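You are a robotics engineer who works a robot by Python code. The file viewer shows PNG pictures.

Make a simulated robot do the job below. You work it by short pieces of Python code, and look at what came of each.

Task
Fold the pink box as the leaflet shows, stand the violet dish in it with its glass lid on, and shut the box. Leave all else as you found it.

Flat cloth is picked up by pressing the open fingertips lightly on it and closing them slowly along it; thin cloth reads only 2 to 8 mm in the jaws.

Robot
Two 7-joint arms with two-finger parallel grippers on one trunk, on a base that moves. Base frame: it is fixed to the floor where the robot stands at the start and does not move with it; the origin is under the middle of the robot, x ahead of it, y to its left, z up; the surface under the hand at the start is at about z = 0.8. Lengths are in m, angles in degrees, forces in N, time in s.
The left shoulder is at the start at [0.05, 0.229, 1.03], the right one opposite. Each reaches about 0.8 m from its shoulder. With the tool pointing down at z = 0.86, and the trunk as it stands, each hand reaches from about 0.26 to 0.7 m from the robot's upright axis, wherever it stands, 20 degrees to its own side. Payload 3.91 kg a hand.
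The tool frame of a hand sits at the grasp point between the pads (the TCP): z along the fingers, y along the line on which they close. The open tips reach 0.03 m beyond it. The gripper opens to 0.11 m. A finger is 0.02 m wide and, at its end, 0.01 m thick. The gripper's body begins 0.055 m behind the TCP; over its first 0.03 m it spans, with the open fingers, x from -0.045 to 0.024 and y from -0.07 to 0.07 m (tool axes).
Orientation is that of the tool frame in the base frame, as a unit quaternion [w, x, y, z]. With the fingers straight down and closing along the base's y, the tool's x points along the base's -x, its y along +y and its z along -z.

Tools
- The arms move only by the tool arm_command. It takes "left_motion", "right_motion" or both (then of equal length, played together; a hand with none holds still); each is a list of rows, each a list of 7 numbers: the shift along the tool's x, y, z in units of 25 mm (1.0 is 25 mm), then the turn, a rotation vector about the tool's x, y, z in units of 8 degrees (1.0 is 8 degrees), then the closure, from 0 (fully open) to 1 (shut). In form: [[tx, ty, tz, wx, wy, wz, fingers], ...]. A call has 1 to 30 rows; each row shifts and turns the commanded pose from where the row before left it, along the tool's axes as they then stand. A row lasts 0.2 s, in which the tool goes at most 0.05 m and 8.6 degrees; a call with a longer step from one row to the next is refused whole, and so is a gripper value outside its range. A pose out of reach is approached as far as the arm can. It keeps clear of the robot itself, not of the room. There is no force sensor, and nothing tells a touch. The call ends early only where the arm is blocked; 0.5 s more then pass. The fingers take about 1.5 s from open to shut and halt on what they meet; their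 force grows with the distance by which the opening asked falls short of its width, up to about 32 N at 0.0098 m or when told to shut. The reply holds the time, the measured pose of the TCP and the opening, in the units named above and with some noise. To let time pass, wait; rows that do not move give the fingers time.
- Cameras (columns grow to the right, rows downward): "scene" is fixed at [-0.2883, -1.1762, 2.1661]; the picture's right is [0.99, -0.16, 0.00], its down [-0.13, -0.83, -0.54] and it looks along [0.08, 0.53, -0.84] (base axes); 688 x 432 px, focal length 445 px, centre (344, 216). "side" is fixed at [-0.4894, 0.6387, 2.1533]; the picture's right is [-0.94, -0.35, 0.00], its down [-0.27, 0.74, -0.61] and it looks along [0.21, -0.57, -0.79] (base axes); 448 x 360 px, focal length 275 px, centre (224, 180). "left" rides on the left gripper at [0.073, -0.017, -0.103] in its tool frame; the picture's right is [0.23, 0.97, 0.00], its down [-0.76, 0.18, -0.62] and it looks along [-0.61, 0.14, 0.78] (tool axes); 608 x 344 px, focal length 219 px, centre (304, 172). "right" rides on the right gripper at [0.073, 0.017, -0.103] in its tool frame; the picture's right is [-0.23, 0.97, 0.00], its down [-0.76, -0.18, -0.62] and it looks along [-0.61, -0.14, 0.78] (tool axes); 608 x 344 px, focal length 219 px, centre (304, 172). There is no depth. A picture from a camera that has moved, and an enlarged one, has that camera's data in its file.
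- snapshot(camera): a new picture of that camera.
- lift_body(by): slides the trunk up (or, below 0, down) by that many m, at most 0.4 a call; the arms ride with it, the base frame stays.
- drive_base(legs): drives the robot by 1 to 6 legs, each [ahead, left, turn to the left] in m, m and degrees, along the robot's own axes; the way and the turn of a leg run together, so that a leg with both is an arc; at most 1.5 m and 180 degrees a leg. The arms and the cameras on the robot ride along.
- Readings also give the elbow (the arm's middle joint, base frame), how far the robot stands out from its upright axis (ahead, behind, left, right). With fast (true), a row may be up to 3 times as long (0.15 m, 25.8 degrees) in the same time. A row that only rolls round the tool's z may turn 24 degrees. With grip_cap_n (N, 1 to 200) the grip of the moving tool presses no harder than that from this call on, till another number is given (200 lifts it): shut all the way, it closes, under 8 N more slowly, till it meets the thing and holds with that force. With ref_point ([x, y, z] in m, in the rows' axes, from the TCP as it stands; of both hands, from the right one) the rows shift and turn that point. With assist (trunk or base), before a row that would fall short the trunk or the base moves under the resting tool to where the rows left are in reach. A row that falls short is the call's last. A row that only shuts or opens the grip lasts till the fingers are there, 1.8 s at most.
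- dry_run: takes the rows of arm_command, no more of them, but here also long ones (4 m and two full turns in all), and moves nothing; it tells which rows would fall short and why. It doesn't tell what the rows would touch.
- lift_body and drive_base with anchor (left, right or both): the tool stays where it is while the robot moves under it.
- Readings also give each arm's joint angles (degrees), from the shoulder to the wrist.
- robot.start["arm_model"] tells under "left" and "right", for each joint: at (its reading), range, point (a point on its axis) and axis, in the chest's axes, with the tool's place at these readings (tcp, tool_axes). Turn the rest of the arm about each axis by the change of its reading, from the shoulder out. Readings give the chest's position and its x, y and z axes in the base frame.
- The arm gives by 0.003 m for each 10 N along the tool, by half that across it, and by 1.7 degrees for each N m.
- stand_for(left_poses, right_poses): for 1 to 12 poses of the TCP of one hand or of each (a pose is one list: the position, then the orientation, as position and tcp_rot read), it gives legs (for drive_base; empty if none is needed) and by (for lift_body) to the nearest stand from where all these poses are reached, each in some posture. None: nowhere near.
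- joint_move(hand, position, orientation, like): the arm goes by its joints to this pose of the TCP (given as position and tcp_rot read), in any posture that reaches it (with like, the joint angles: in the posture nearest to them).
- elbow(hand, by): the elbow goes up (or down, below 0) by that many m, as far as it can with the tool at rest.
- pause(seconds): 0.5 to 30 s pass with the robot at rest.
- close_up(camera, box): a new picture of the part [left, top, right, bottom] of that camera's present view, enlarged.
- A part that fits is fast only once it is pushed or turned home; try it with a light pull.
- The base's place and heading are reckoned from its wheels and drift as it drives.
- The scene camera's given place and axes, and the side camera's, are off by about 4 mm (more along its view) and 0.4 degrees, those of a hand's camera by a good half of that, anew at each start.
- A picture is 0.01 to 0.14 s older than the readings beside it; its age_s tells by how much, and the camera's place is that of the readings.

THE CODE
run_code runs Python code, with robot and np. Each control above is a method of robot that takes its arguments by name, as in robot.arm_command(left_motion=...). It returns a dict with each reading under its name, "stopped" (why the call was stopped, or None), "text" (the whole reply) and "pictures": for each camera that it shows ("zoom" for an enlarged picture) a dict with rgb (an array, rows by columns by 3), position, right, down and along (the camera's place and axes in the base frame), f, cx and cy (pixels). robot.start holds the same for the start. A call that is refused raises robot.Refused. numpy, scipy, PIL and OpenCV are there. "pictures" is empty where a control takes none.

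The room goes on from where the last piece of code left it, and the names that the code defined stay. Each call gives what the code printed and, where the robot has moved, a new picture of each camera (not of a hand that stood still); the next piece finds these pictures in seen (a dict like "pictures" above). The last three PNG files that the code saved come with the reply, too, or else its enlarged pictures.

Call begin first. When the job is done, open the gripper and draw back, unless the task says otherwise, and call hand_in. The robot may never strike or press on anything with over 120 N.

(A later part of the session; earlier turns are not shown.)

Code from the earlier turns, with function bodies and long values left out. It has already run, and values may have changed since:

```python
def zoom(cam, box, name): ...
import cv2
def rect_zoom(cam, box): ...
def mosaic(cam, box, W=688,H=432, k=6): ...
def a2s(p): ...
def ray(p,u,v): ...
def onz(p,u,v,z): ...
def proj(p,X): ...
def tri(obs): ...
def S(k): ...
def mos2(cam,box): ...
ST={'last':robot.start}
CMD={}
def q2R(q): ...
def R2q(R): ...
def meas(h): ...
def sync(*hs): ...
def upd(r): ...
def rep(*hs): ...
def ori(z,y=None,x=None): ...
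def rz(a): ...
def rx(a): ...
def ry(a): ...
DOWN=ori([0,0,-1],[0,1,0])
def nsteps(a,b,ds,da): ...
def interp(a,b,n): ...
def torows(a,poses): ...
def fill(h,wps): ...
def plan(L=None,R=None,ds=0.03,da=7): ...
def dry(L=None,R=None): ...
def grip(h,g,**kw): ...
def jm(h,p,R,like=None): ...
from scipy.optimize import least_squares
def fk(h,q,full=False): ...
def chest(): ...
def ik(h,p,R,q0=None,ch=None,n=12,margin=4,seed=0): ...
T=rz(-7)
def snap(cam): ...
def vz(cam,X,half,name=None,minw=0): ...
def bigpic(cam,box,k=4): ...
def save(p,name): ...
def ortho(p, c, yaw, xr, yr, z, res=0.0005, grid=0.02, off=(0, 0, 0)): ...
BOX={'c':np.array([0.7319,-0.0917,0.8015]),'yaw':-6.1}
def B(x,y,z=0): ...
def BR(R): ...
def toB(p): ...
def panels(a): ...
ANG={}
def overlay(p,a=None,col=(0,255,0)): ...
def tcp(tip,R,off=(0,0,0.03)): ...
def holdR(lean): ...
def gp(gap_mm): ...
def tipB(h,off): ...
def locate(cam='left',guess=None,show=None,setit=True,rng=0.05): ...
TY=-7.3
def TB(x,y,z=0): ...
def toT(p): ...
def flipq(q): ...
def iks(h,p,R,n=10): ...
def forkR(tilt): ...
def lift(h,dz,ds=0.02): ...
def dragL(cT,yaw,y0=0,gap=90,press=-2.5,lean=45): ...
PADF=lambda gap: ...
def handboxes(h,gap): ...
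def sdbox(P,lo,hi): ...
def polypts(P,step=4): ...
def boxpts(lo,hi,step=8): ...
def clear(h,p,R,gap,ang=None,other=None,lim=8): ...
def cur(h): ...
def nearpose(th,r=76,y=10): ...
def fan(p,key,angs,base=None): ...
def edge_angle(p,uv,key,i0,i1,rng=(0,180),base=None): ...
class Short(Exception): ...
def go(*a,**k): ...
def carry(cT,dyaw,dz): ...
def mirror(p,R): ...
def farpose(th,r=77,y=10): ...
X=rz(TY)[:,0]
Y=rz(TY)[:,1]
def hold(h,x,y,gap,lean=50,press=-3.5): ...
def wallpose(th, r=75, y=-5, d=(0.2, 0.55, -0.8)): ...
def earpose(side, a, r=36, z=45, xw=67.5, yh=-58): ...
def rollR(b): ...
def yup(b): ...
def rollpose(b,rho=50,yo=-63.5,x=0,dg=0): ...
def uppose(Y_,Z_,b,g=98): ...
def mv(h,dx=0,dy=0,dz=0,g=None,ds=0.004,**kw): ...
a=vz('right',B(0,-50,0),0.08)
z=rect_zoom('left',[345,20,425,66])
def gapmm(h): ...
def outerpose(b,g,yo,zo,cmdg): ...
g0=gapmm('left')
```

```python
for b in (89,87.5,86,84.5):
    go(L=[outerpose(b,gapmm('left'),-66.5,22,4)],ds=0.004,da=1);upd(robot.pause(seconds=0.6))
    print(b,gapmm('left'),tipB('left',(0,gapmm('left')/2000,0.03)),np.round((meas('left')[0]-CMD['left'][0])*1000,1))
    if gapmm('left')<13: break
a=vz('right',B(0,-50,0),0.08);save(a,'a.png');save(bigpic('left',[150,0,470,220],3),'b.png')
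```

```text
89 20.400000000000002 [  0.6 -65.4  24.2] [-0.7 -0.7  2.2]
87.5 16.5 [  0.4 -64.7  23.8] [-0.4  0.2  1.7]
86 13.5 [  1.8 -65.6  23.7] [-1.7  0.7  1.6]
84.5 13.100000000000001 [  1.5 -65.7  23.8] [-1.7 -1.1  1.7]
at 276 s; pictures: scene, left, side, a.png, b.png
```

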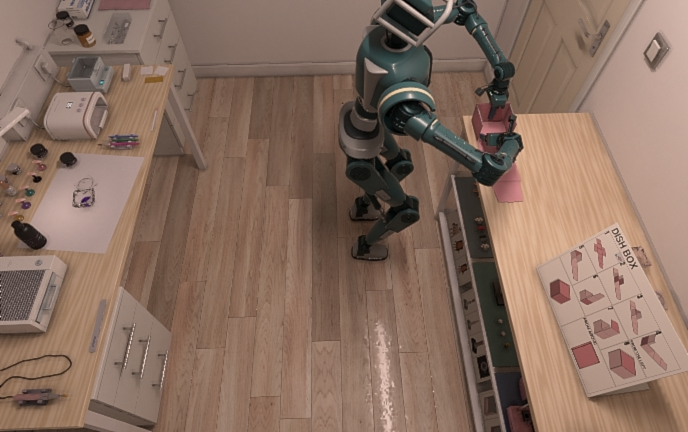

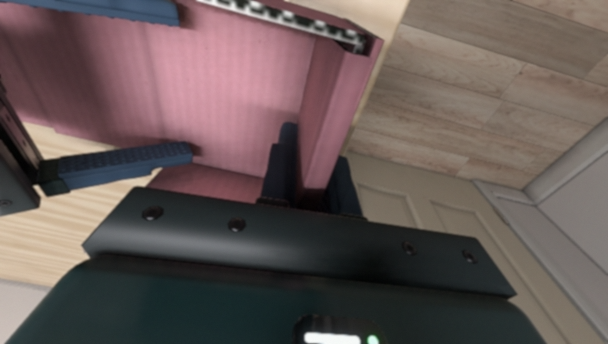

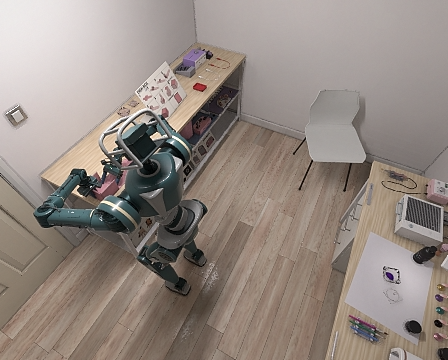

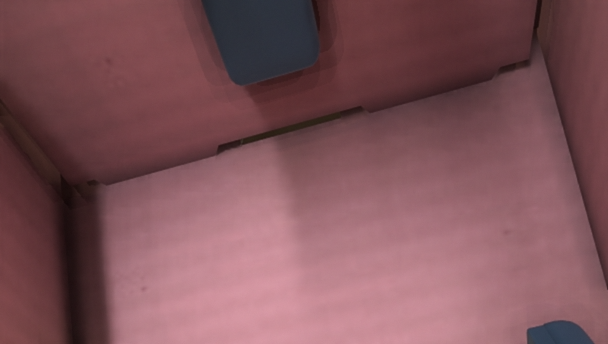

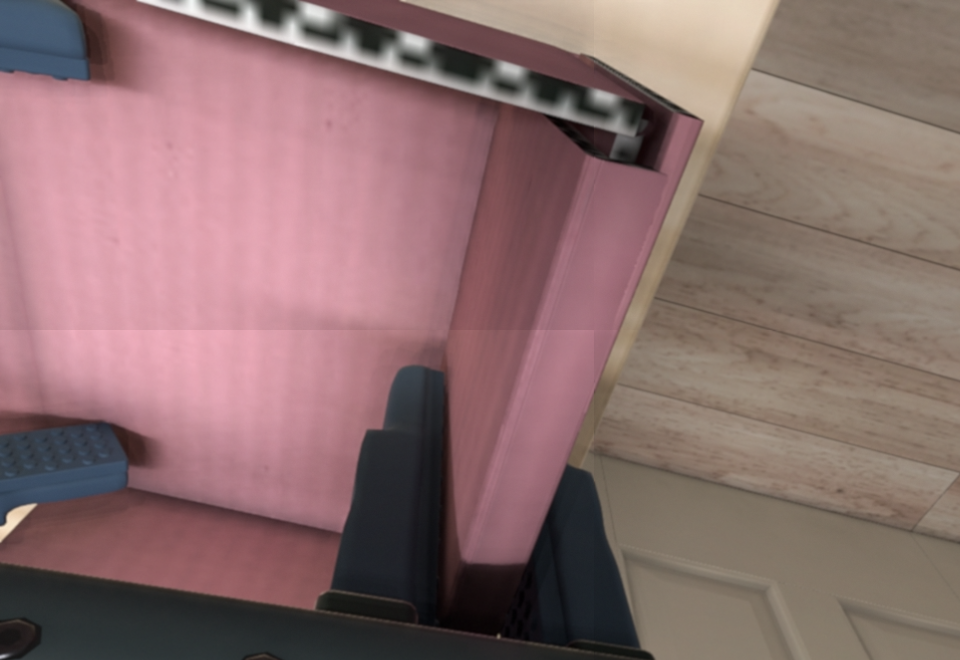

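```python
for b in (86.5,88.5,90,91):
    go(L=[outerpose(b,gapmm('left'),-66,22.5,3)],ds=0.004,da=1);upd(robot.pause(seconds=0.6))
    print(b,gapmm('left'),tipB('left',(0,gapmm('left')/2000,0.03)),np.round((meas('left')[0]-CMD['left'][0])*1000,1))
a=vz('right',B(0,-50,0),0.08);save(a,'a.png');save(bigpic('left',[150,0,470,220],3),'b.png')
```

```text
86.5 13.0 [  1.3 -65.6  24. ] [-1.4 -0.3  1.5]
88.5 10.1 [  0.2 -66.   24.3] [-0.2  1.1  1.7]
90 9.700000000000001 [  0.3 -65.9  24.8] [-0.3  0.3  2.3]
91 8.9 [  0.5 -66.   24.6] [-0.4  0.8  2.2]
at 281 s; pictures: scene, left, side, a.png, b.png
```

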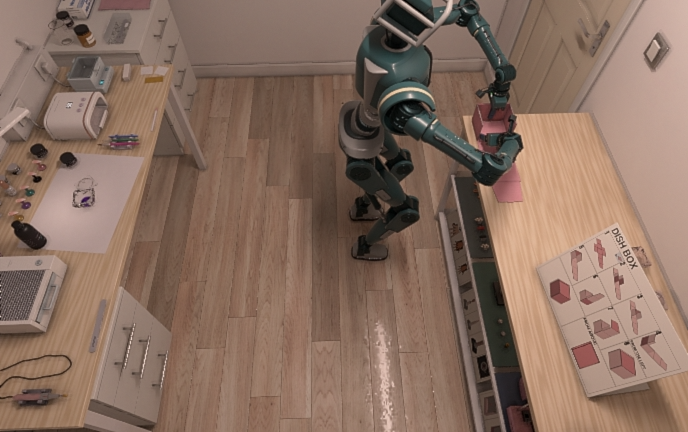

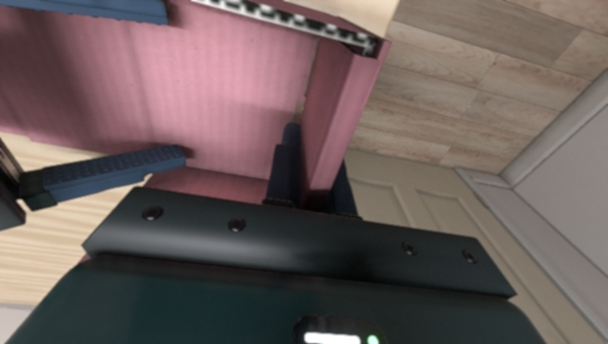

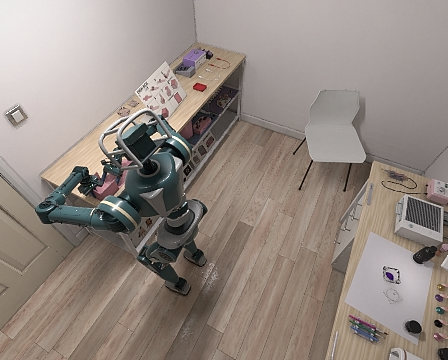

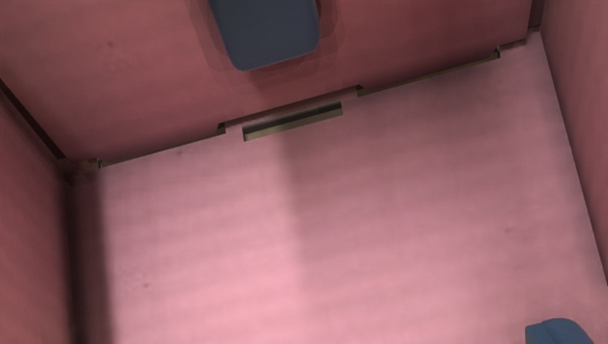

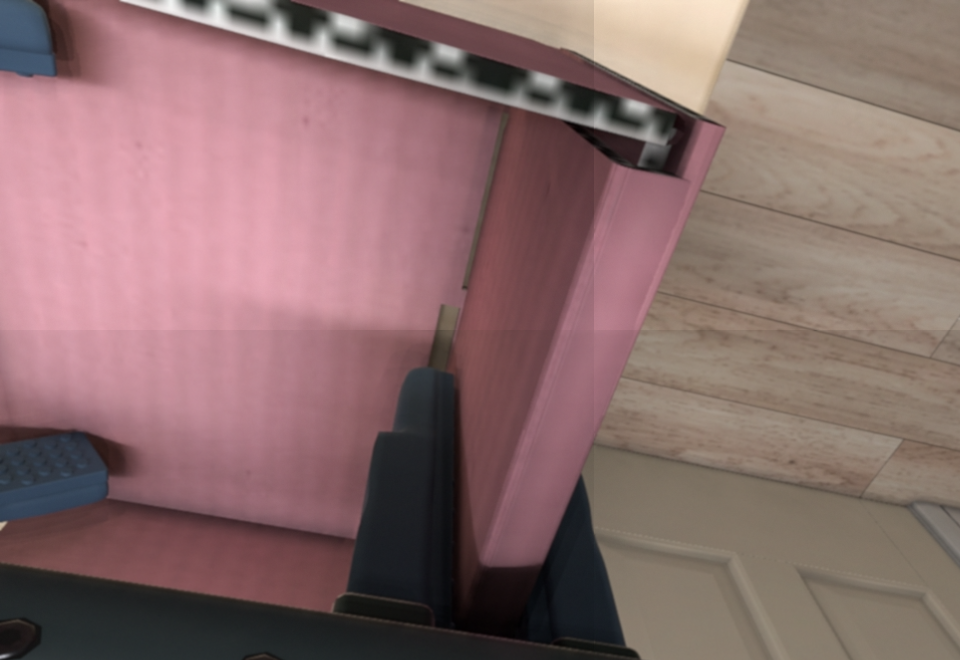

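```python
a=vz('right',B(25,-55,0),0.04);save(a,'a.png')
grip('left',CMD['left'][2],grip_cap_n=2);upd(robot.pause(seconds=1));print(gapmm('left'))
a=vz('right',B(25,-55,0),0.04);save(a,'b.png')
rep()
```

```text
9.5
left p [0.5165 0.0493 0.8576] err mm [-0.5  0.7  2.2] rot err [-0.2 -0.   0.1] z [ 0.    0.01 -1.  ] y [0.12 0.99 0.01] gap 0.0095 q [87.0, 22.1, -104.8, 90.4, 86.6, -74.8, 69.5]
right p [ 0.5011 -0.0636  0.8287] err mm [-0.2  1.4  3. ] rot err [ 0.2 -0.   0.2] z [ 0.09  0.76 -0.64] y [ 0.99 -0.12  0.  ] gap 0.0846 q [74.7, 38.0, -105.2, 89.3, 130.7, -32.9, 107.4]
t 283.0 base [0.0427, 0.0445, -7.3] chest [0.0467, 0.0396, 1.151] out [0.521, 0.295, 0.394, 0.474]
at 283 s; pictures: scene, side, a.png, b.png
```

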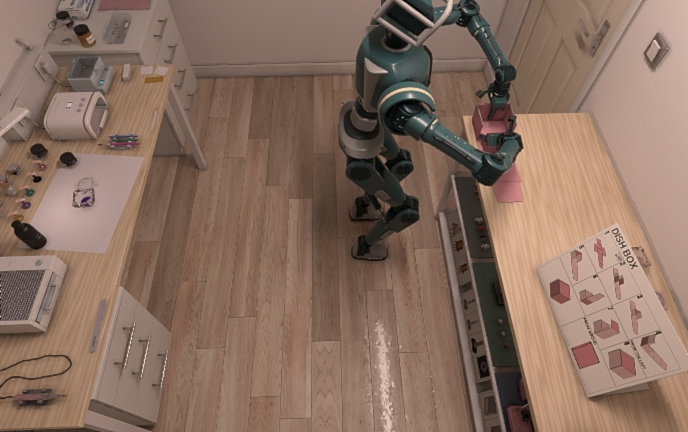

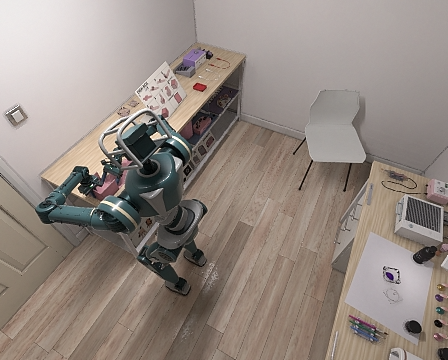

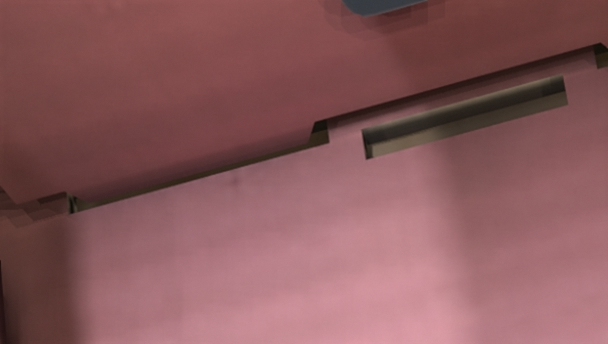

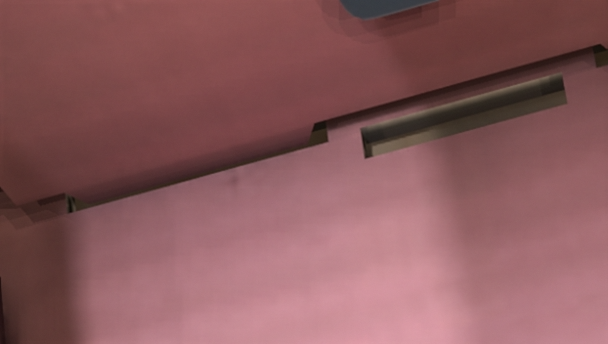

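```python
grip('left',gp(16));upd(robot.pause(seconds=1));print(gapmm('left'))
a=vz('right',B(25,-55,0),0.04);save(a,'a.png')
grip('left',gp(30));upd(robot.pause(seconds=1));print(gapmm('left'))
a=vz('right',B(0,-55,0),0.08);save(a,'b.png');save(bigpic('left',[150,0,470,220],3),'c.png')
```

```text
14.6
29.7
at 287 s; pictures: scene, left, side, a.png, b.png, c.png
```

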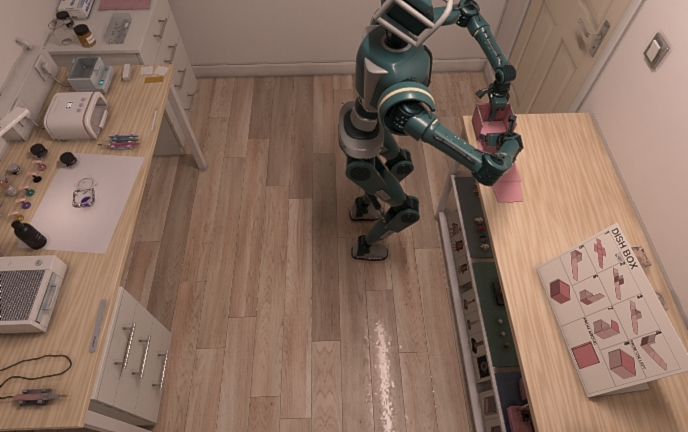

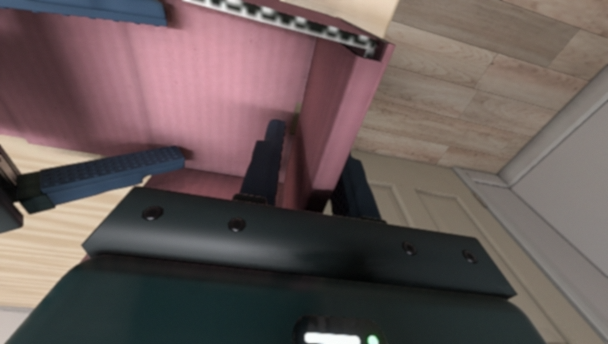

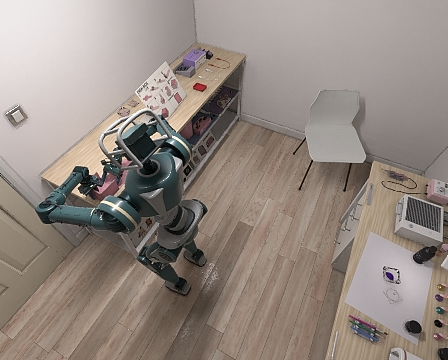

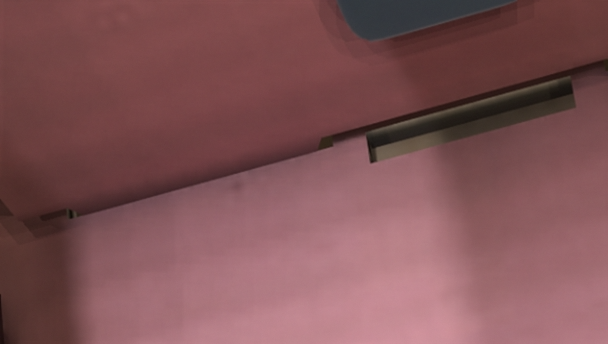

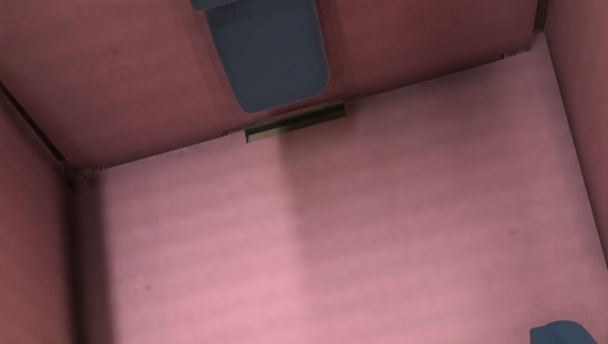

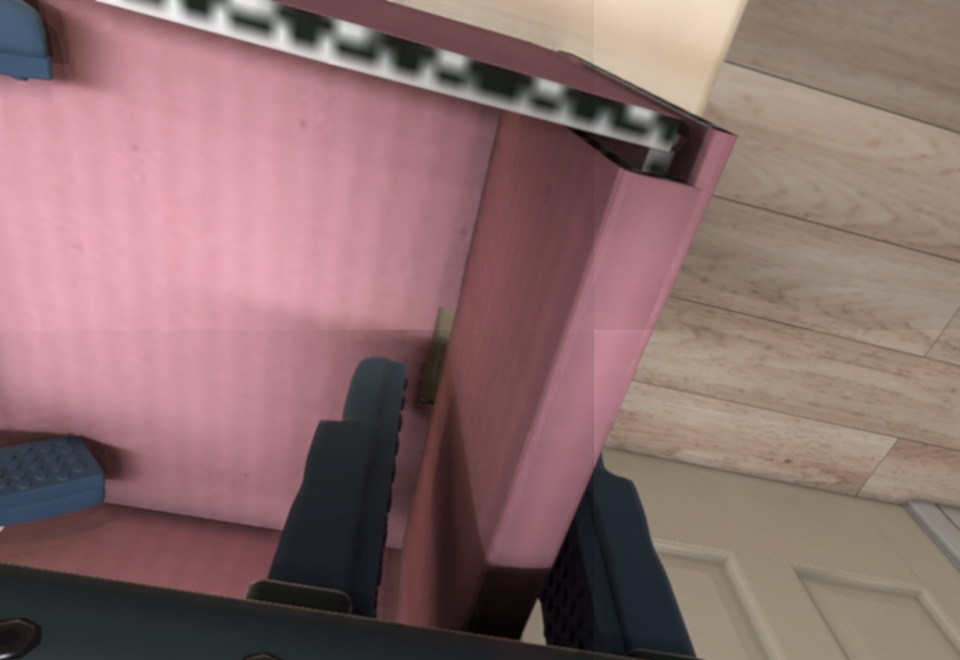

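```python
ANG.update(front=90,strip=90,inner=90)
lift('right',0.02)
Rv=holdR(30)
go(R=[(tcp(B(0,70,70),holdR(50)),holdR(50)),(tcp(B(0,130,130),holdR(55)),holdR(55),gp(100))]);rep()
a=bigpic('right',[140,0,470,210],3);save(overlay(a),'a.png');save(a,'b.png')
```

```text
left p [0.5163 0.0501 0.8575] err mm [-0.7  1.5  2.1] rot err [-0.1 -0.1  0.1] z [ 0.    0.02 -1.  ] y [0.12 0.99 0.02] gap 0.0297 q [86.7, 22.1, -104.8, 90.3, 86.6, -74.9, 69.4]
right p [ 0.4893 -0.1666  0.9497] err mm [-2.1 -1.5 -0.5] rot err [ 0.  -0.1  0. ] z [ 0.1   0.81 -0.57] y [ 0.99 -0.12  0.  ] gap 0.0996 q [83.5, 57.6, -98.1, 97.5, 139.5, -49.7, 103.3]
t 289.2 base [0.0427, 0.0445, -7.3] chest [0.0462, 0.0383, 1.1531] out [0.53, 0.295, 0.394, 0.545]
at 289 s; pictures: scene, right, side, a.png, b.png
```

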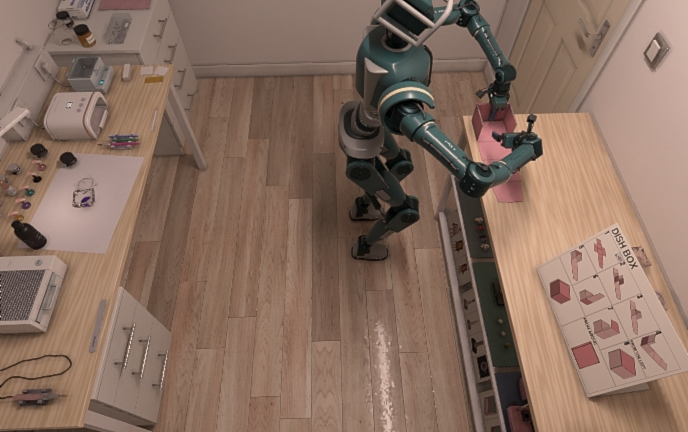

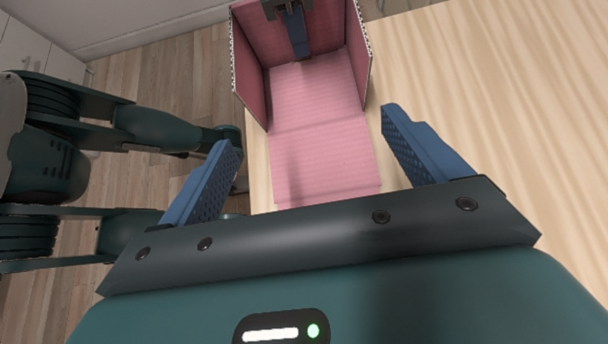

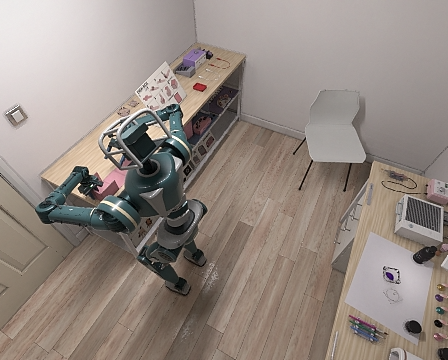

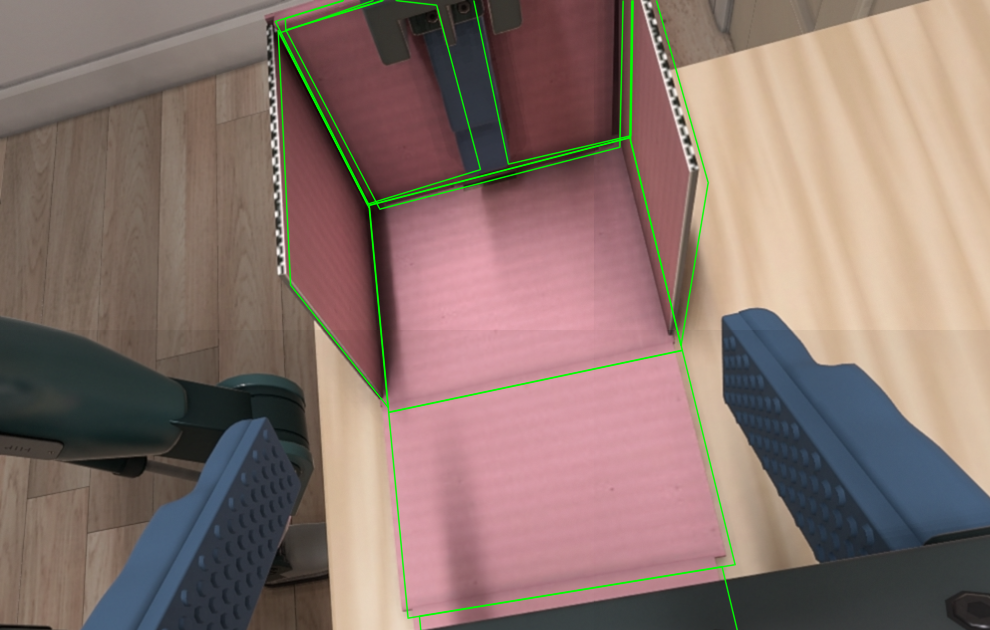

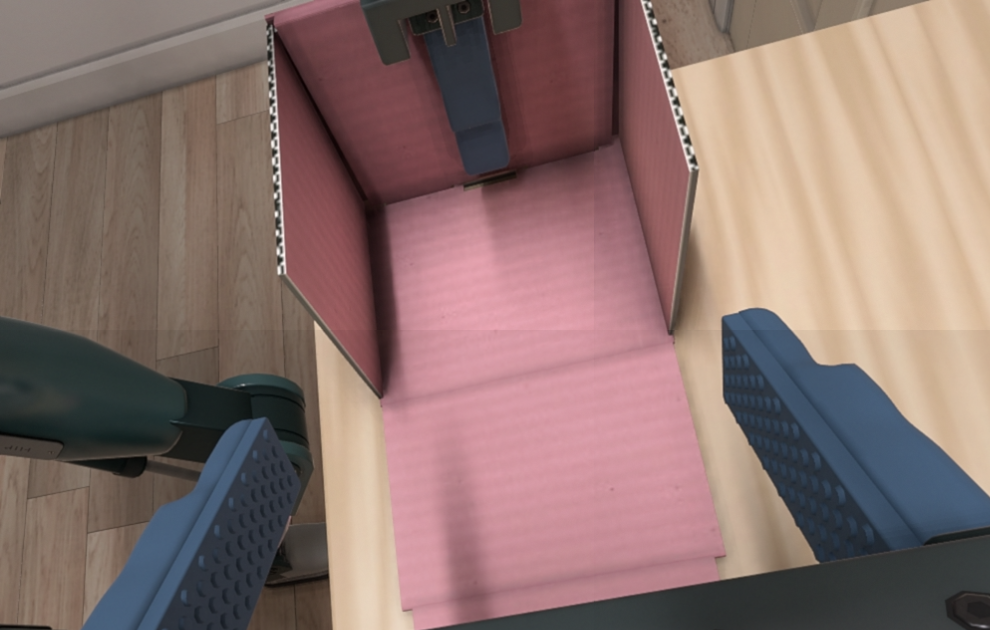

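```python
def tipzoom(h,s):
    p,R=meas(h);g=ST['last'][h+'_finger_gap'];P=snap(h);u,v=proj(P,p+R@[0,s*g/2,0.03])
    z=rect_zoom(h,[int(u-38),int(v-28),int(u+38),int(v+28)])
    pr=[proj(z,p+R@[x,s*g/2,0.03]) for x in (0.0075,-0.0075)]
    return dict(z=z,p=p,R=R,g=g,s=s,pr=pr)
TZ=[tipzoom('right',-1),tipzoom('right',1)]
grip('right',gp(40));TZ+=[tipzoom('right',-1),tipzoom('right',1)]
def tile(ims,n=2):
    return np.vstack([np.hstack(ims[i:i+n]) for i in range(0,len(ims),n)])
ims=[]
for t in TZ:
    im=t['z']['rgb'].copy()
    for q in t['pr']: cv2.circle(im,(int(q[0]),int(q[1])),3,(0,255,0),-1)
    ims.append(im);print(t['g'],t['pr'])
save(tile(ims),'a.png')
```

```text
0.0996 [array([278.1078, 119.8584]), array([330.6861, 224.5481])]
0.0996 [array([302.9823, 106.8041]), array([306.0044, 233.3389])]
0.0396 [array([287.3734, 115.8653]), array([327.109 , 226.6377])]
0.0396 [array([296.9096, 112.8764]), array([317.0664, 232.2398])]
at 290 s; pictures: scene, right, side, a.png
```

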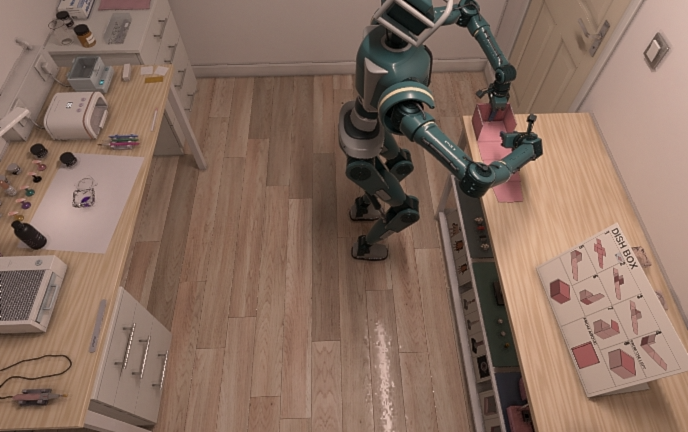

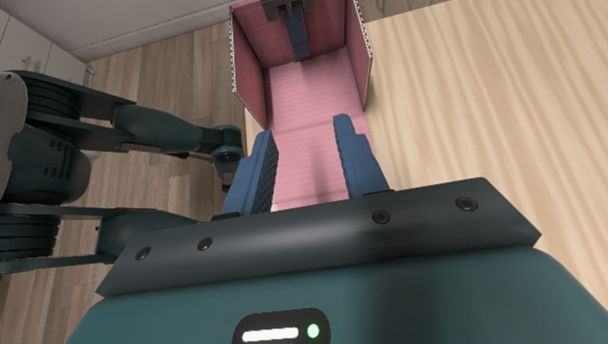

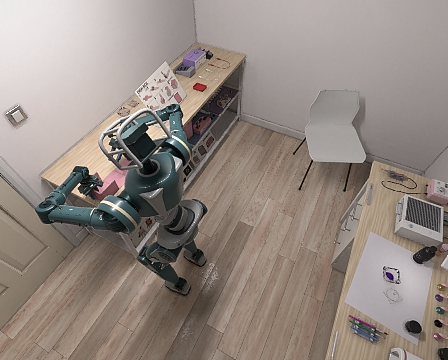

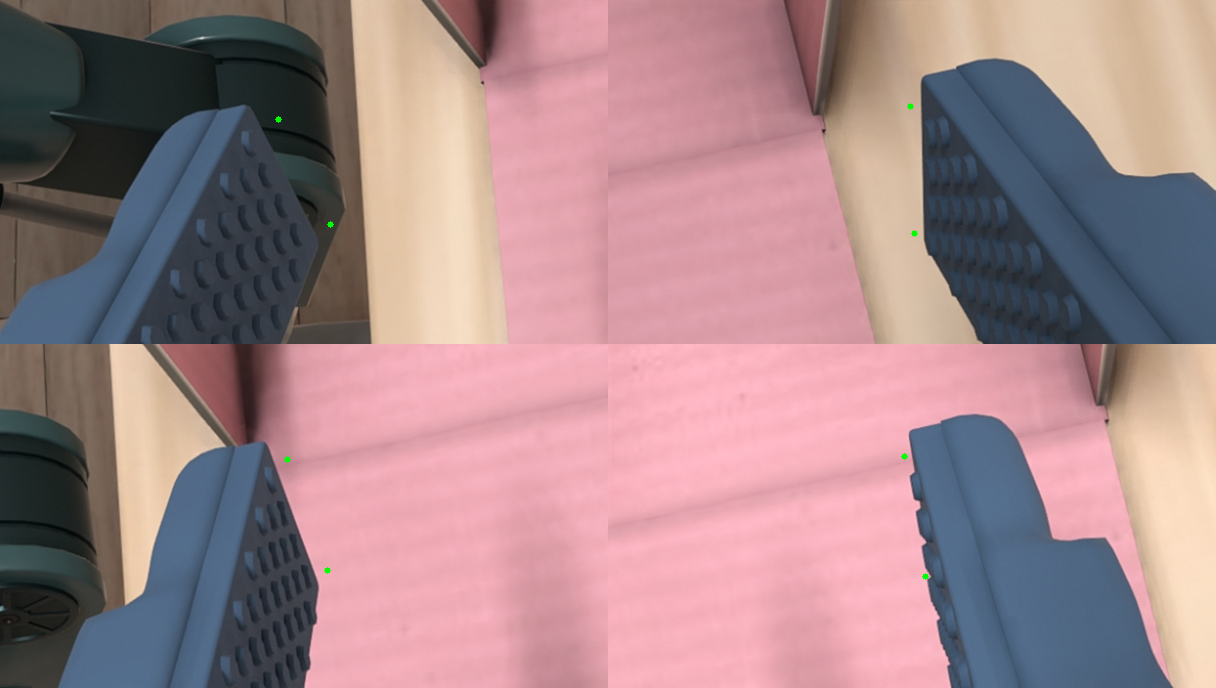

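```python
def calib(TZ,obs):
    def f(x):
        r=[]
        for t,o in zip(TZ,obs):
            z=dict(t['z']);z['position']=t['z']['position']+t['R']@x[:3]/1000
            for sx,uv in zip((1,-1),o):
                if uv is None: continue
                r+=list(proj(z,t['p']+t['R']@[sx*x[3]/1000,t['s']*(t['g']/2+x[4]/1000),0.03])-np.array(uv)-0.5)
        return np.r_[np.array(r)/2,x[:3]/3,(x[4]-0.9)/0.3]
    o=least_squares(f,[0,0,0,9,0.9]);print(o.x,np.abs(o.fun).max());return o.x[:3]/1000
CAL={'right':calib(TZ,[((247,104),(319,243)),((314,77),(317,247)),((265,98),(318,246)),((301,87),None)]),'left':np.zeros(3)}
def fixp(cam,p):
    if cam in CAL:
        p=dict(p);p['position']=np.array(p['position'])+meas(cam)[1]@CAL[cam]
    return p
def snap(cam): return fixp(cam,robot.snapshot(camera=cam)['pictures'][cam])
def rect_zoom(cam,box): return fixp(cam,robot.close_up(camera=cam,box=box)['pictures']['zoom'])
a=dict(a);a['position']=a['position']+meas('right')[1]@CAL['right']
def fitbox(obs,setit=True,freez=False):
    c=BOX['c'].copy();y=BOX['yaw']
    def f(x):
        r=[]
        for p,P,uv in obs:
            W_=c+[x[0]/1000,x[1]/1000,x[3]/1000]+rz(y+x[2])@np.array(P)/1000
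            r+=list((proj(p,W_)-uv)/p['f']*((W_-p['position'])@p['along'])*1000)
        return np.r_[r,x[3]*(0.01 if freez else 100)]
    o=least_squares(f,np.zeros(4));print('fit',o.x.round(2),'res mm',o.fun[:-1].round(1))
    if setit: BOX['c']=c+[o.x[0]/1000,o.x[1]/1000,o.x[3]/1000];BOX['yaw']=y+o.x[2]
fitbox([(a,(67,58.5,0),(383,405)),(a,(-67,58.5,0),(674,343)),(a,(67,154.5,0),(402,609)),(a,(-67,154.5,0),(725,556)),(a,(13.2,-48,0),(465,190)),(a,(-13.2,-48,0),(516,177))],freez=True)
print(BOX)
for uv in ((281,272),(693,168)): 
    o,d=ray(a,*uv);n=rz(BOX['yaw'])[:,1];print(toB(o+d*((B(0,56,0)-o)@n)/(d@n)))
print(tipB('left',(0,0,0.03)))
```

```text
[-1.4934  0.2348  2.3088  9.8354  0.9376] 0.8646600162294646
fit [-2.11  5.46  0.16 -1.27] res mm [-0.8 -0.1 -0.1 -0.6 -0.6  0.2  0.5 -0.6  0.3  0.7  0.7  0.5]
{'c': array([ 0.5077, -0.0061,  0.8017]), 'yaw': np.float64(173.33231624815102)}
[66.2 56.  96.1]
[-66.1  56.   96.2]
[ -2.  -57.3  25.9]
at 290 s; pictures: none, as the robot has not moved
```

```python
def chainpose(back,lid=0,tuck=0,on='tuck',s=40,x=5,cam=1,n=-1.5):
    o=np.array([0,58.5,0.]);a=back
    if on!='back': o=o+rx(a)@[0,96,0];a+=lid
    if on=='tuck': o=o+rx(a)@[0,108.5,0];a+=tuck
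    tip=o+rx(a)@[x,s,n];R=ori((-1,0,0),x=rx(a)@[0,cam,0])
    return tcp(B(*tip),BR(R)),BR(R)
def ikpath(h,poses,q0):
    out=[];q=q0
    for p,R in [x[:2] for x in poses]:
        s=ik(h,p,R,q,n=0,margin=2)
        if not s: print('   fail at',len(out));break
        q=s[0][0];out.append(q);print('  ',q,s[0][1])
    return out
save_box=dict(c=BOX['c'].copy(),yaw=BOX['yaw'])
BOX['c'][:2]=TB(170,-150)[:2];BOX['yaw']=TY+180
for cam in (1,-1):
    print('cam',cam)
    P=[chainpose(b,0,t,cam=cam) for b,t in ((15,0),(45,0),(90,0),(55,45),(55,90),(55,128))]
    for q0 in ([50,50,-80,120,90,-70,0],[50,50,-80,120,-90,70,0]):
        print(' start');ikpath('right',P,q0)
c,C=chest();print([ (C.T@(p-0.19*R[:,2]-c)).round(2) for p,R in P])
BOX.update(c=save_box['c'].copy(),yaw=save_box['yaw'])
```

```text
cam 1
 start
   [ 44.  67. -93. 105. -61. -59.  30.] [ 0.129 -0.483  1.053]
   [ 57.  69. -92. 124. -40. -62. -23.] [ 0.139 -0.489  1.083]
   [ 76.  38. -99. 127. -19. -92. -83.] [ 0.294 -0.398  1.089]
   [  76.   59. -107.  129.  -29.  -76.  -82.] [ 0.203 -0.47   1.105]
   [  83.   50. -118.  127.  -28.  -84. -122.] [ 0.246 -0.447  1.119]
   [  88.   43. -129.  124.  -27.  -89. -151.] [ 0.276 -0.425  1.134]
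 start
   [ 23.  65. -66. 105. -65. -51.  25.] [ 0.097 -0.475  1.022]
   [ 35.  68. -67. 124. -40. -57. -30.] [ 0.116 -0.483  1.048]
   [ 59.  38. -81. 127. -25. -86. -96.] [ 0.267 -0.395  1.023]
   [ 56.  60. -85. 129. -31. -71. -92.] [ 0.178 -0.47   1.059]
   [  67.   54. -100.  127.  -31.  -78. -131.] [ 0.218 -0.455  1.073]
   [  77.   48. -116.  124.  -31.  -84. -160.] [ 0.251 -0.439  1.096]
cam -1
 start
   [ 28.  66. -72. 105. 116.  53.  26.] [ 0.104 -0.478  1.03 ]
   [ 41.  69. -74. 124. 140.  59. -28.] [ 0.122 -0.486  1.058]
   [ 64.  38. -86. 127. 156.  88. -93.] [ 0.274 -0.397  1.041]
   [ 62.  60. -91. 129. 149.  72. -89.] [ 0.185 -0.471  1.072]
   [  71.   53. -104.  127.  149.   79. -129.] [ 0.225 -0.454  1.084]
   [  80.   47. -120.  124.  150.   85. -157.] [ 0.257 -0.436  1.106]
 start
   [ -12.   19.    5.  105. -162.    4. -103.] [ 0.014 -0.293  0.863]
   [  -5.    1.    9.  124. -162.   31. -149.] [ 0.059 -0.204  0.843]
   fail at 2
[array([ 0.31, -0.34, -0.29]), array([ 0.31, -0.28, -0.18]), array([ 0.31, -0.1 , -0.11]), array([ 0.31, -0.22, -0.14]), array([ 0.31, -0.19, -0.16]), array([ 0.31, -0.18, -0.18])]
at 290 s; pictures: none, as the robot has not moved
```

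```python
RS=ori(X,x=-Y)
w=[(np.array([0.48,-0.26,1.0]),T@DOWN,gp(70)),(np.array([0.47,-0.30,1.0]),T@rz(90)@DOWN),(np.array([0.45,-0.32,0.98]),T@ry(-50)@rz(90)@DOWN),(np.array([0.44,-0.36,0.92]),RS)]
dry(R=w);go(R=w);rep('right')
sync('left');grip('left',1,grip_cap_n=15);rep('left')
GL=(toB(CMD['left'][0]),rz(BOX['yaw']).T@CMD['left'][1]);print(GL)
def leftgrip(tilt=0,dz=0):
    piv=np.array([0,-63,-3.]);p=piv+rx(tilt)@(GL[0]-piv)+[0,0,dz]
    return B(*p),BR(rx(tilt)@GL[1])
go(L=[leftgrip(0,6)],ds=0.004)
BOX['c'][:2]=TB(170,-150)[:2];BOX['yaw']=TY+180
go(L=[leftgrip(0,6)],ds=0.012);go(L=[leftgrip(0,0)],ds=0.004);rep('left')
```

```text
every row is in reach
right p [ 0.4409 -0.3612  0.9212] err mm [ 0.9 -1.2  1.2] rot err [ 0.3 -0.3  0.3] z [ 0.99 -0.12  0.  ] y [ 0.    0.01 -1.  ] gap 0.0697 q [61.8, 79.8, -113.3, 122.0, -59.9, -64.2, 43.4]
t 299.7 base [0.0427, 0.0445, -7.3] chest [0.0461, 0.0377, 1.1559] out [0.51, 0.295, 0.393, 0.596]
left p [0.5163 0.0498 0.8582] err mm [ 0.  -0.3  0.5] rot err [-0.2  0.1  0. ] z [ 0.    0.01 -1.  ] y [0.12 0.99 0.01] gap 0.0094 q [86.4, 22.1, -104.9, 90.1, 86.3, -74.5, 69.3]
t 301.0 base [0.0427, 0.0445, -7.3] chest [0.0461, 0.0377, 1.1559] out [0.51, 0.295, 0.394, 0.596]
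(array([ -2. , -56.9,  56. ]), array([[ 1.    , -0.0017, -0.0011],
       [-0.0017, -0.9999, -0.0161],
       [-0.0011,  0.0161, -0.9999]]))
left p [ 0.5828 -0.0185  0.8582] err mm [ 1.1 -1.2  0.5] rot err [ 0.1 -0.   0.2] z [ 0.    0.02 -1.  ] y [0.13 0.99 0.02] gap 0.0091 q [83.5, 4.8, -100.9, 59.6, 89.6, -77.8, 55.4]
t 304.7 base [0.0427, 0.0445, -7.3] chest [0.0462, 0.0377, 1.1559] out [0.588, 0.295, 0.303, 0.596]
at 305 s; pictures: scene, right, left, side
```

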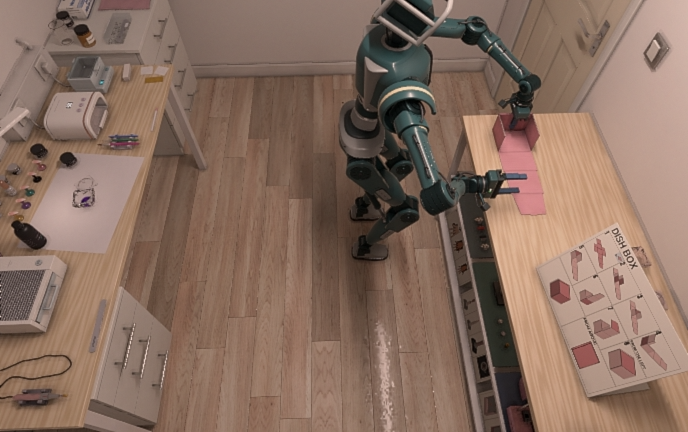

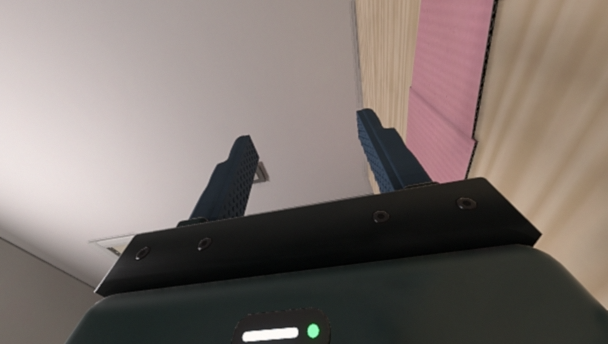

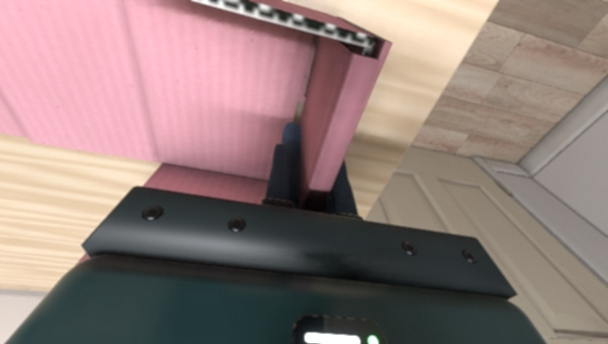

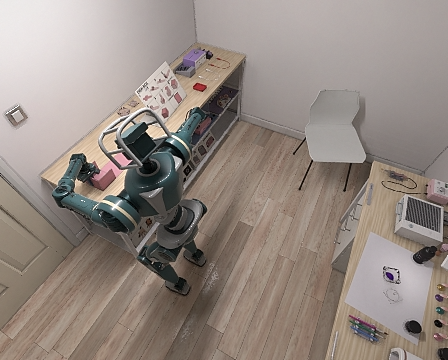

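```python
def tilted(pose,tilt):
    piv=np.array([0,-63,-3.]);p=piv+rx(tilt)@(toB(pose[0])-piv)
    return B(*p),BR(rx(tilt)@rz(BOX['yaw']).T@pose[1])
q=tilted(chainpose(-6,x=85),20)
go(R=[(CMD['right'][0]-0.02*X,),q]);
go(L=[leftgrip(t,1) for t in (5,10,15,20)],ds=0.01,da=2.5);rep()
a=snap('right');save(a,'a.png');s1=vz('scene',B(0,200,80),0.22,'b.png')
```

```text
left p [0.5848 0.0019 0.856 ] err mm [ 0.5 -1.2 -1.3] rot err [-0.1  0.1 -0.2] z [-0.04 -0.33 -0.94] y [ 0.12  0.94 -0.33] gap 0.0091 q [78.5, 19.4, -93.6, 70.6, 95.0, -64.8, 47.9]
right p [ 0.4213 -0.3462  0.9004] err mm [-0.5 -1.9 -0.4] rot err [0.3 0.  0.1] z [ 0.99 -0.12 -0.  ] y [-0.03 -0.23 -0.97] gap 0.0697 q [63.1, 76.9, -120.9, 122.5, -61.9, -71.1, 29.7]
t 307.6 base [0.0427, 0.0445, -7.3] chest [0.0473, 0.0392, 1.1541] out [0.587, 0.295, 0.378, 0.594]
at 308 s; pictures: scene, right, left, side, a.png, b.png
```

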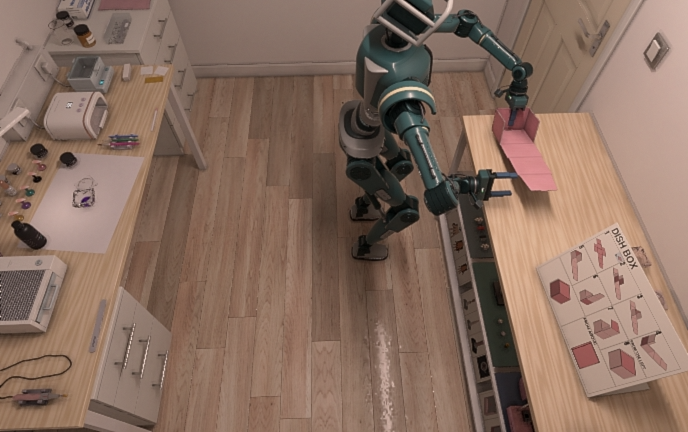

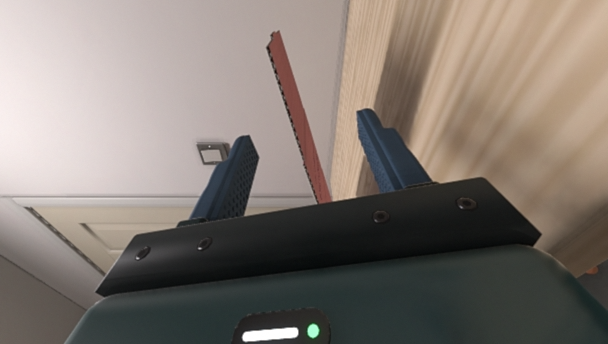

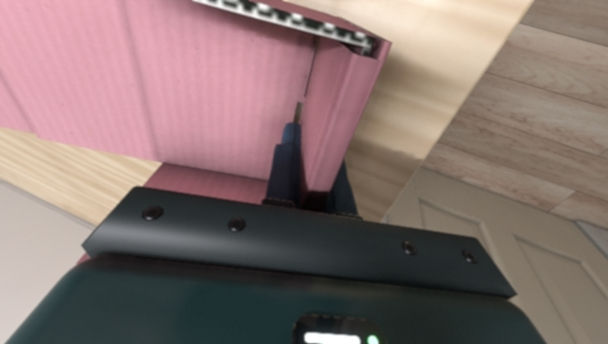

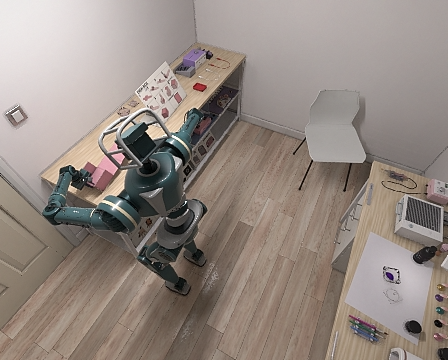

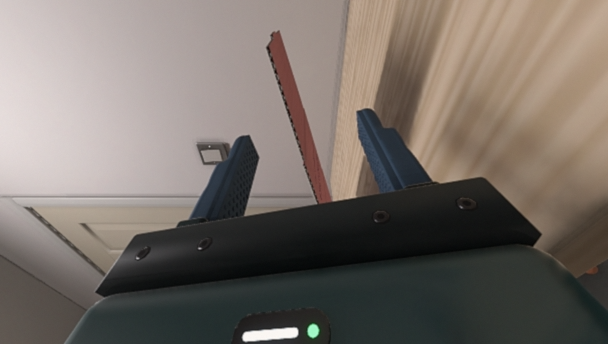

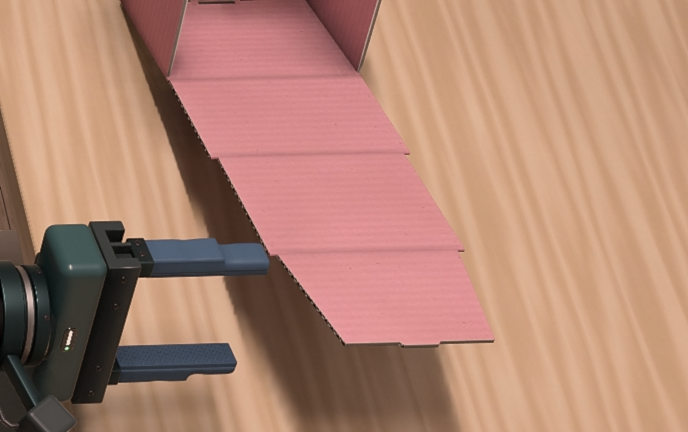

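```python
Xc,e=tri([(a,267,47),(s1,346,345)]);print(toB(Xc),e)
piv=np.array([0,-63,-3.])
for b in (-6,-4,-2): print(b,piv+rx(20)@(panels({'back':b})['tuck'][1]-piv))
o,d=ray(a,268,47);n=rz(BOX['yaw'])[:,0];print('on X=45',toB(o+d*((B(45,0,0)-o)@n)/(d@n)))
```

```text
[ 47.  334.5 123.9] [0.0014, 0.0014]
-6 [ 45.     338.8096 113.3463]
-4 [ 45.     336.1219 123.3766]
-2 [ 45.     333.0859 133.3071]
on X=45 [ 45.  335.4 122.7]
at 308 s; pictures: none, as the robot has not moved
```

```python
go(R=[tilted(chainpose(-4,x=70),20),tilted(chainpose(-4,x=5),20)],ds=0.012)
grip('right',1,grip_cap_n=200);rep('right')
Lw=[];Rw=[]
for t,b in ((16,1),(12,6),(8,11),(4,16),(0,21)):
    Lw.append(leftgrip(t,1 if t else -0.5));Rw.append(tilted(chainpose(b),t))
go(L=Lw,R=Rw,ds=0.01,da=2.5)
go(R=[chainpose(b) for b in range(26,72,5)],ds=0.012,da=3);rep()
save(overlay(vz('scene',B(0,80,120),0.25),{**ANG,'back':71}),'a.png');save(overlay(snap('left'),{**ANG,'back':71}),'b.png')
```

```text
right p [ 0.4997 -0.3535  0.9094] err mm [-1.8 -1.2  0.4] rot err [-0.1  0.   0.3] z [ 0.99 -0.12  0.  ] y [-0.03 -0.27 -0.96] gap 0.0023 q [67.1, 69.8, -114.2, 112.8, -52.8, -62.8, 26.6]
t 311.2 base [0.0427, 0.0445, -7.3] chest [0.0473, 0.0391, 1.1541] out [0.587, 0.295, 0.377, 0.581]
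left p [ 0.5818 -0.019   0.8577] err mm [ 0.1 -1.7  0.5] rot err [-0.5 -0.1  0.1] z [ 0.    0.01 -1.  ] y [0.13 0.99 0.01] gap 0.0091 q [83.9, 5.5, -100.1, 61.0, 89.5, -78.2, 55.8]
right p [ 0.5193 -0.2076  1.0326] err mm [-0.7 -0.2  0.2] rot err [-0.1  0.2  0.1] z [ 0.99 -0.13 -0.  ] y [-0.12 -0.94 -0.32] gap 0.0019 q [88.0, 52.5, -113.9, 131.5, -20.6, -82.7, -52.9]
t 318.2 base [0.0427, 0.0445, -7.3] chest [0.0462, 0.0402, 1.1464] out [0.586, 0.295, 0.307, 0.531]
at 318 s; pictures: scene, right, left, side, a.png, b.png
```

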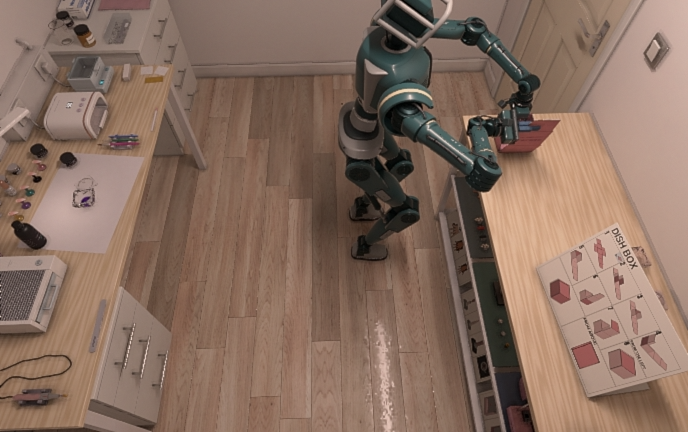

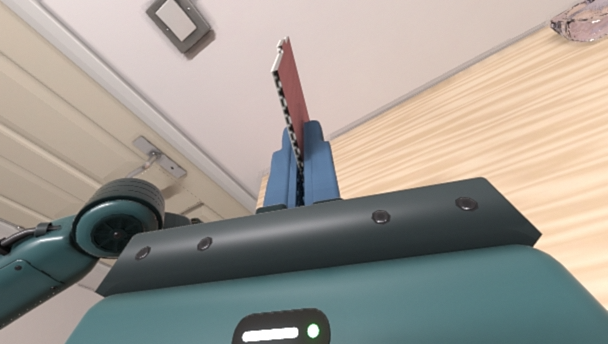

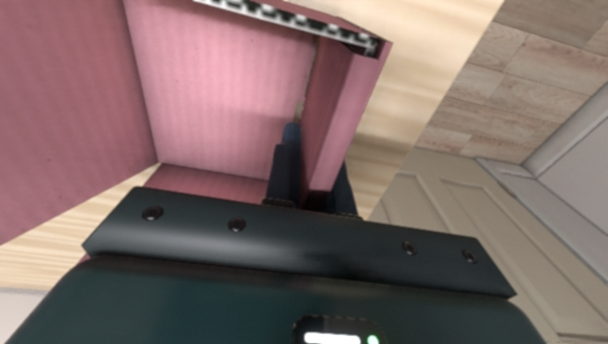

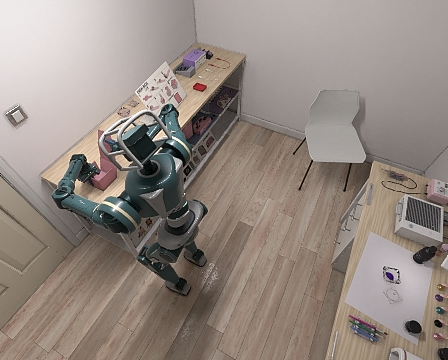

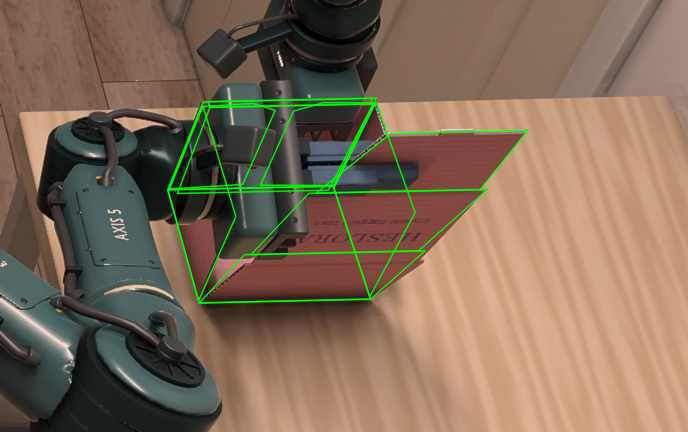

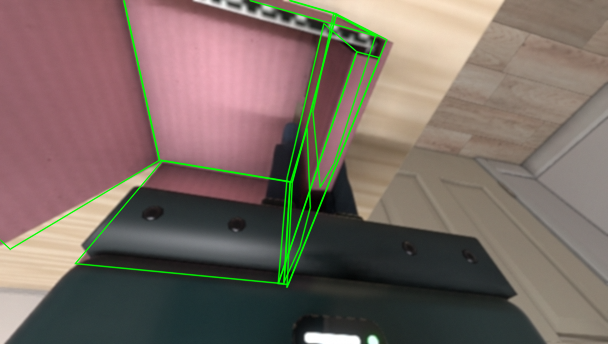

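```python
for b in (85,94): print(b,clear('right',*chainpose(b),3,{**ANG,'back':b},cur('left')),clear('left',*cur('left'),{**ANG,'back':b}))
go(R=[chainpose(b) for b in (76,81,86,90,94)],ds=0.012,da=3);rep()
save(overlay(vz('scene',B(0,50,120),0.2),{**ANG,'back':90}),'a.png');save(overlay(snap('left'),{**ANG,'back':90}),'b.png');save(vz('side',B(0,50,120),0.2),'c.png')
```

```text
85 ['tuck:fm1=-0'] ['farear:fp2=-1', 'nearear:fp2=-4', 'front:fp2=-4', 'strip:fp2=-4', 'inner:fm0=-3']
94 ['tuck:fm0=-0', 'Ocam:rail=15'] ['farear:fp2=-1', 'nearear:fp2=-4', 'front:fp2=-4', 'strip:fp2=-4', 'inner:fm0=-3']
left p [ 0.5818 -0.019   0.8581] err mm [ 0.1 -1.7  0.9] rot err [-0.5 -0.2  0.2] z [ 0.01  0.01 -1.  ] y [0.13 0.99 0.01] gap 0.0091 q [84.3, 5.7, -100.0, 61.6, 89.4, -78.2, 56.3]
right p [ 0.5319 -0.1123  1.0457] err mm [-0.4 -0.7 -0. ] rot err [ 0.1 -0.2  0.2] z [ 0.99 -0.12  0.  ] y [-0.12 -0.99  0.07] gap 0.0022 q [92.3, 30.6, -113.5, 126.3, -9.8, -97.0, -74.7]
t 320.7 base [0.0427, 0.0445, -7.3] chest [0.0461, 0.0391, 1.1425] out [0.585, 0.295, 0.308, 0.438]
at 321 s; pictures: scene, right, side, a.png, b.png, c.png
```

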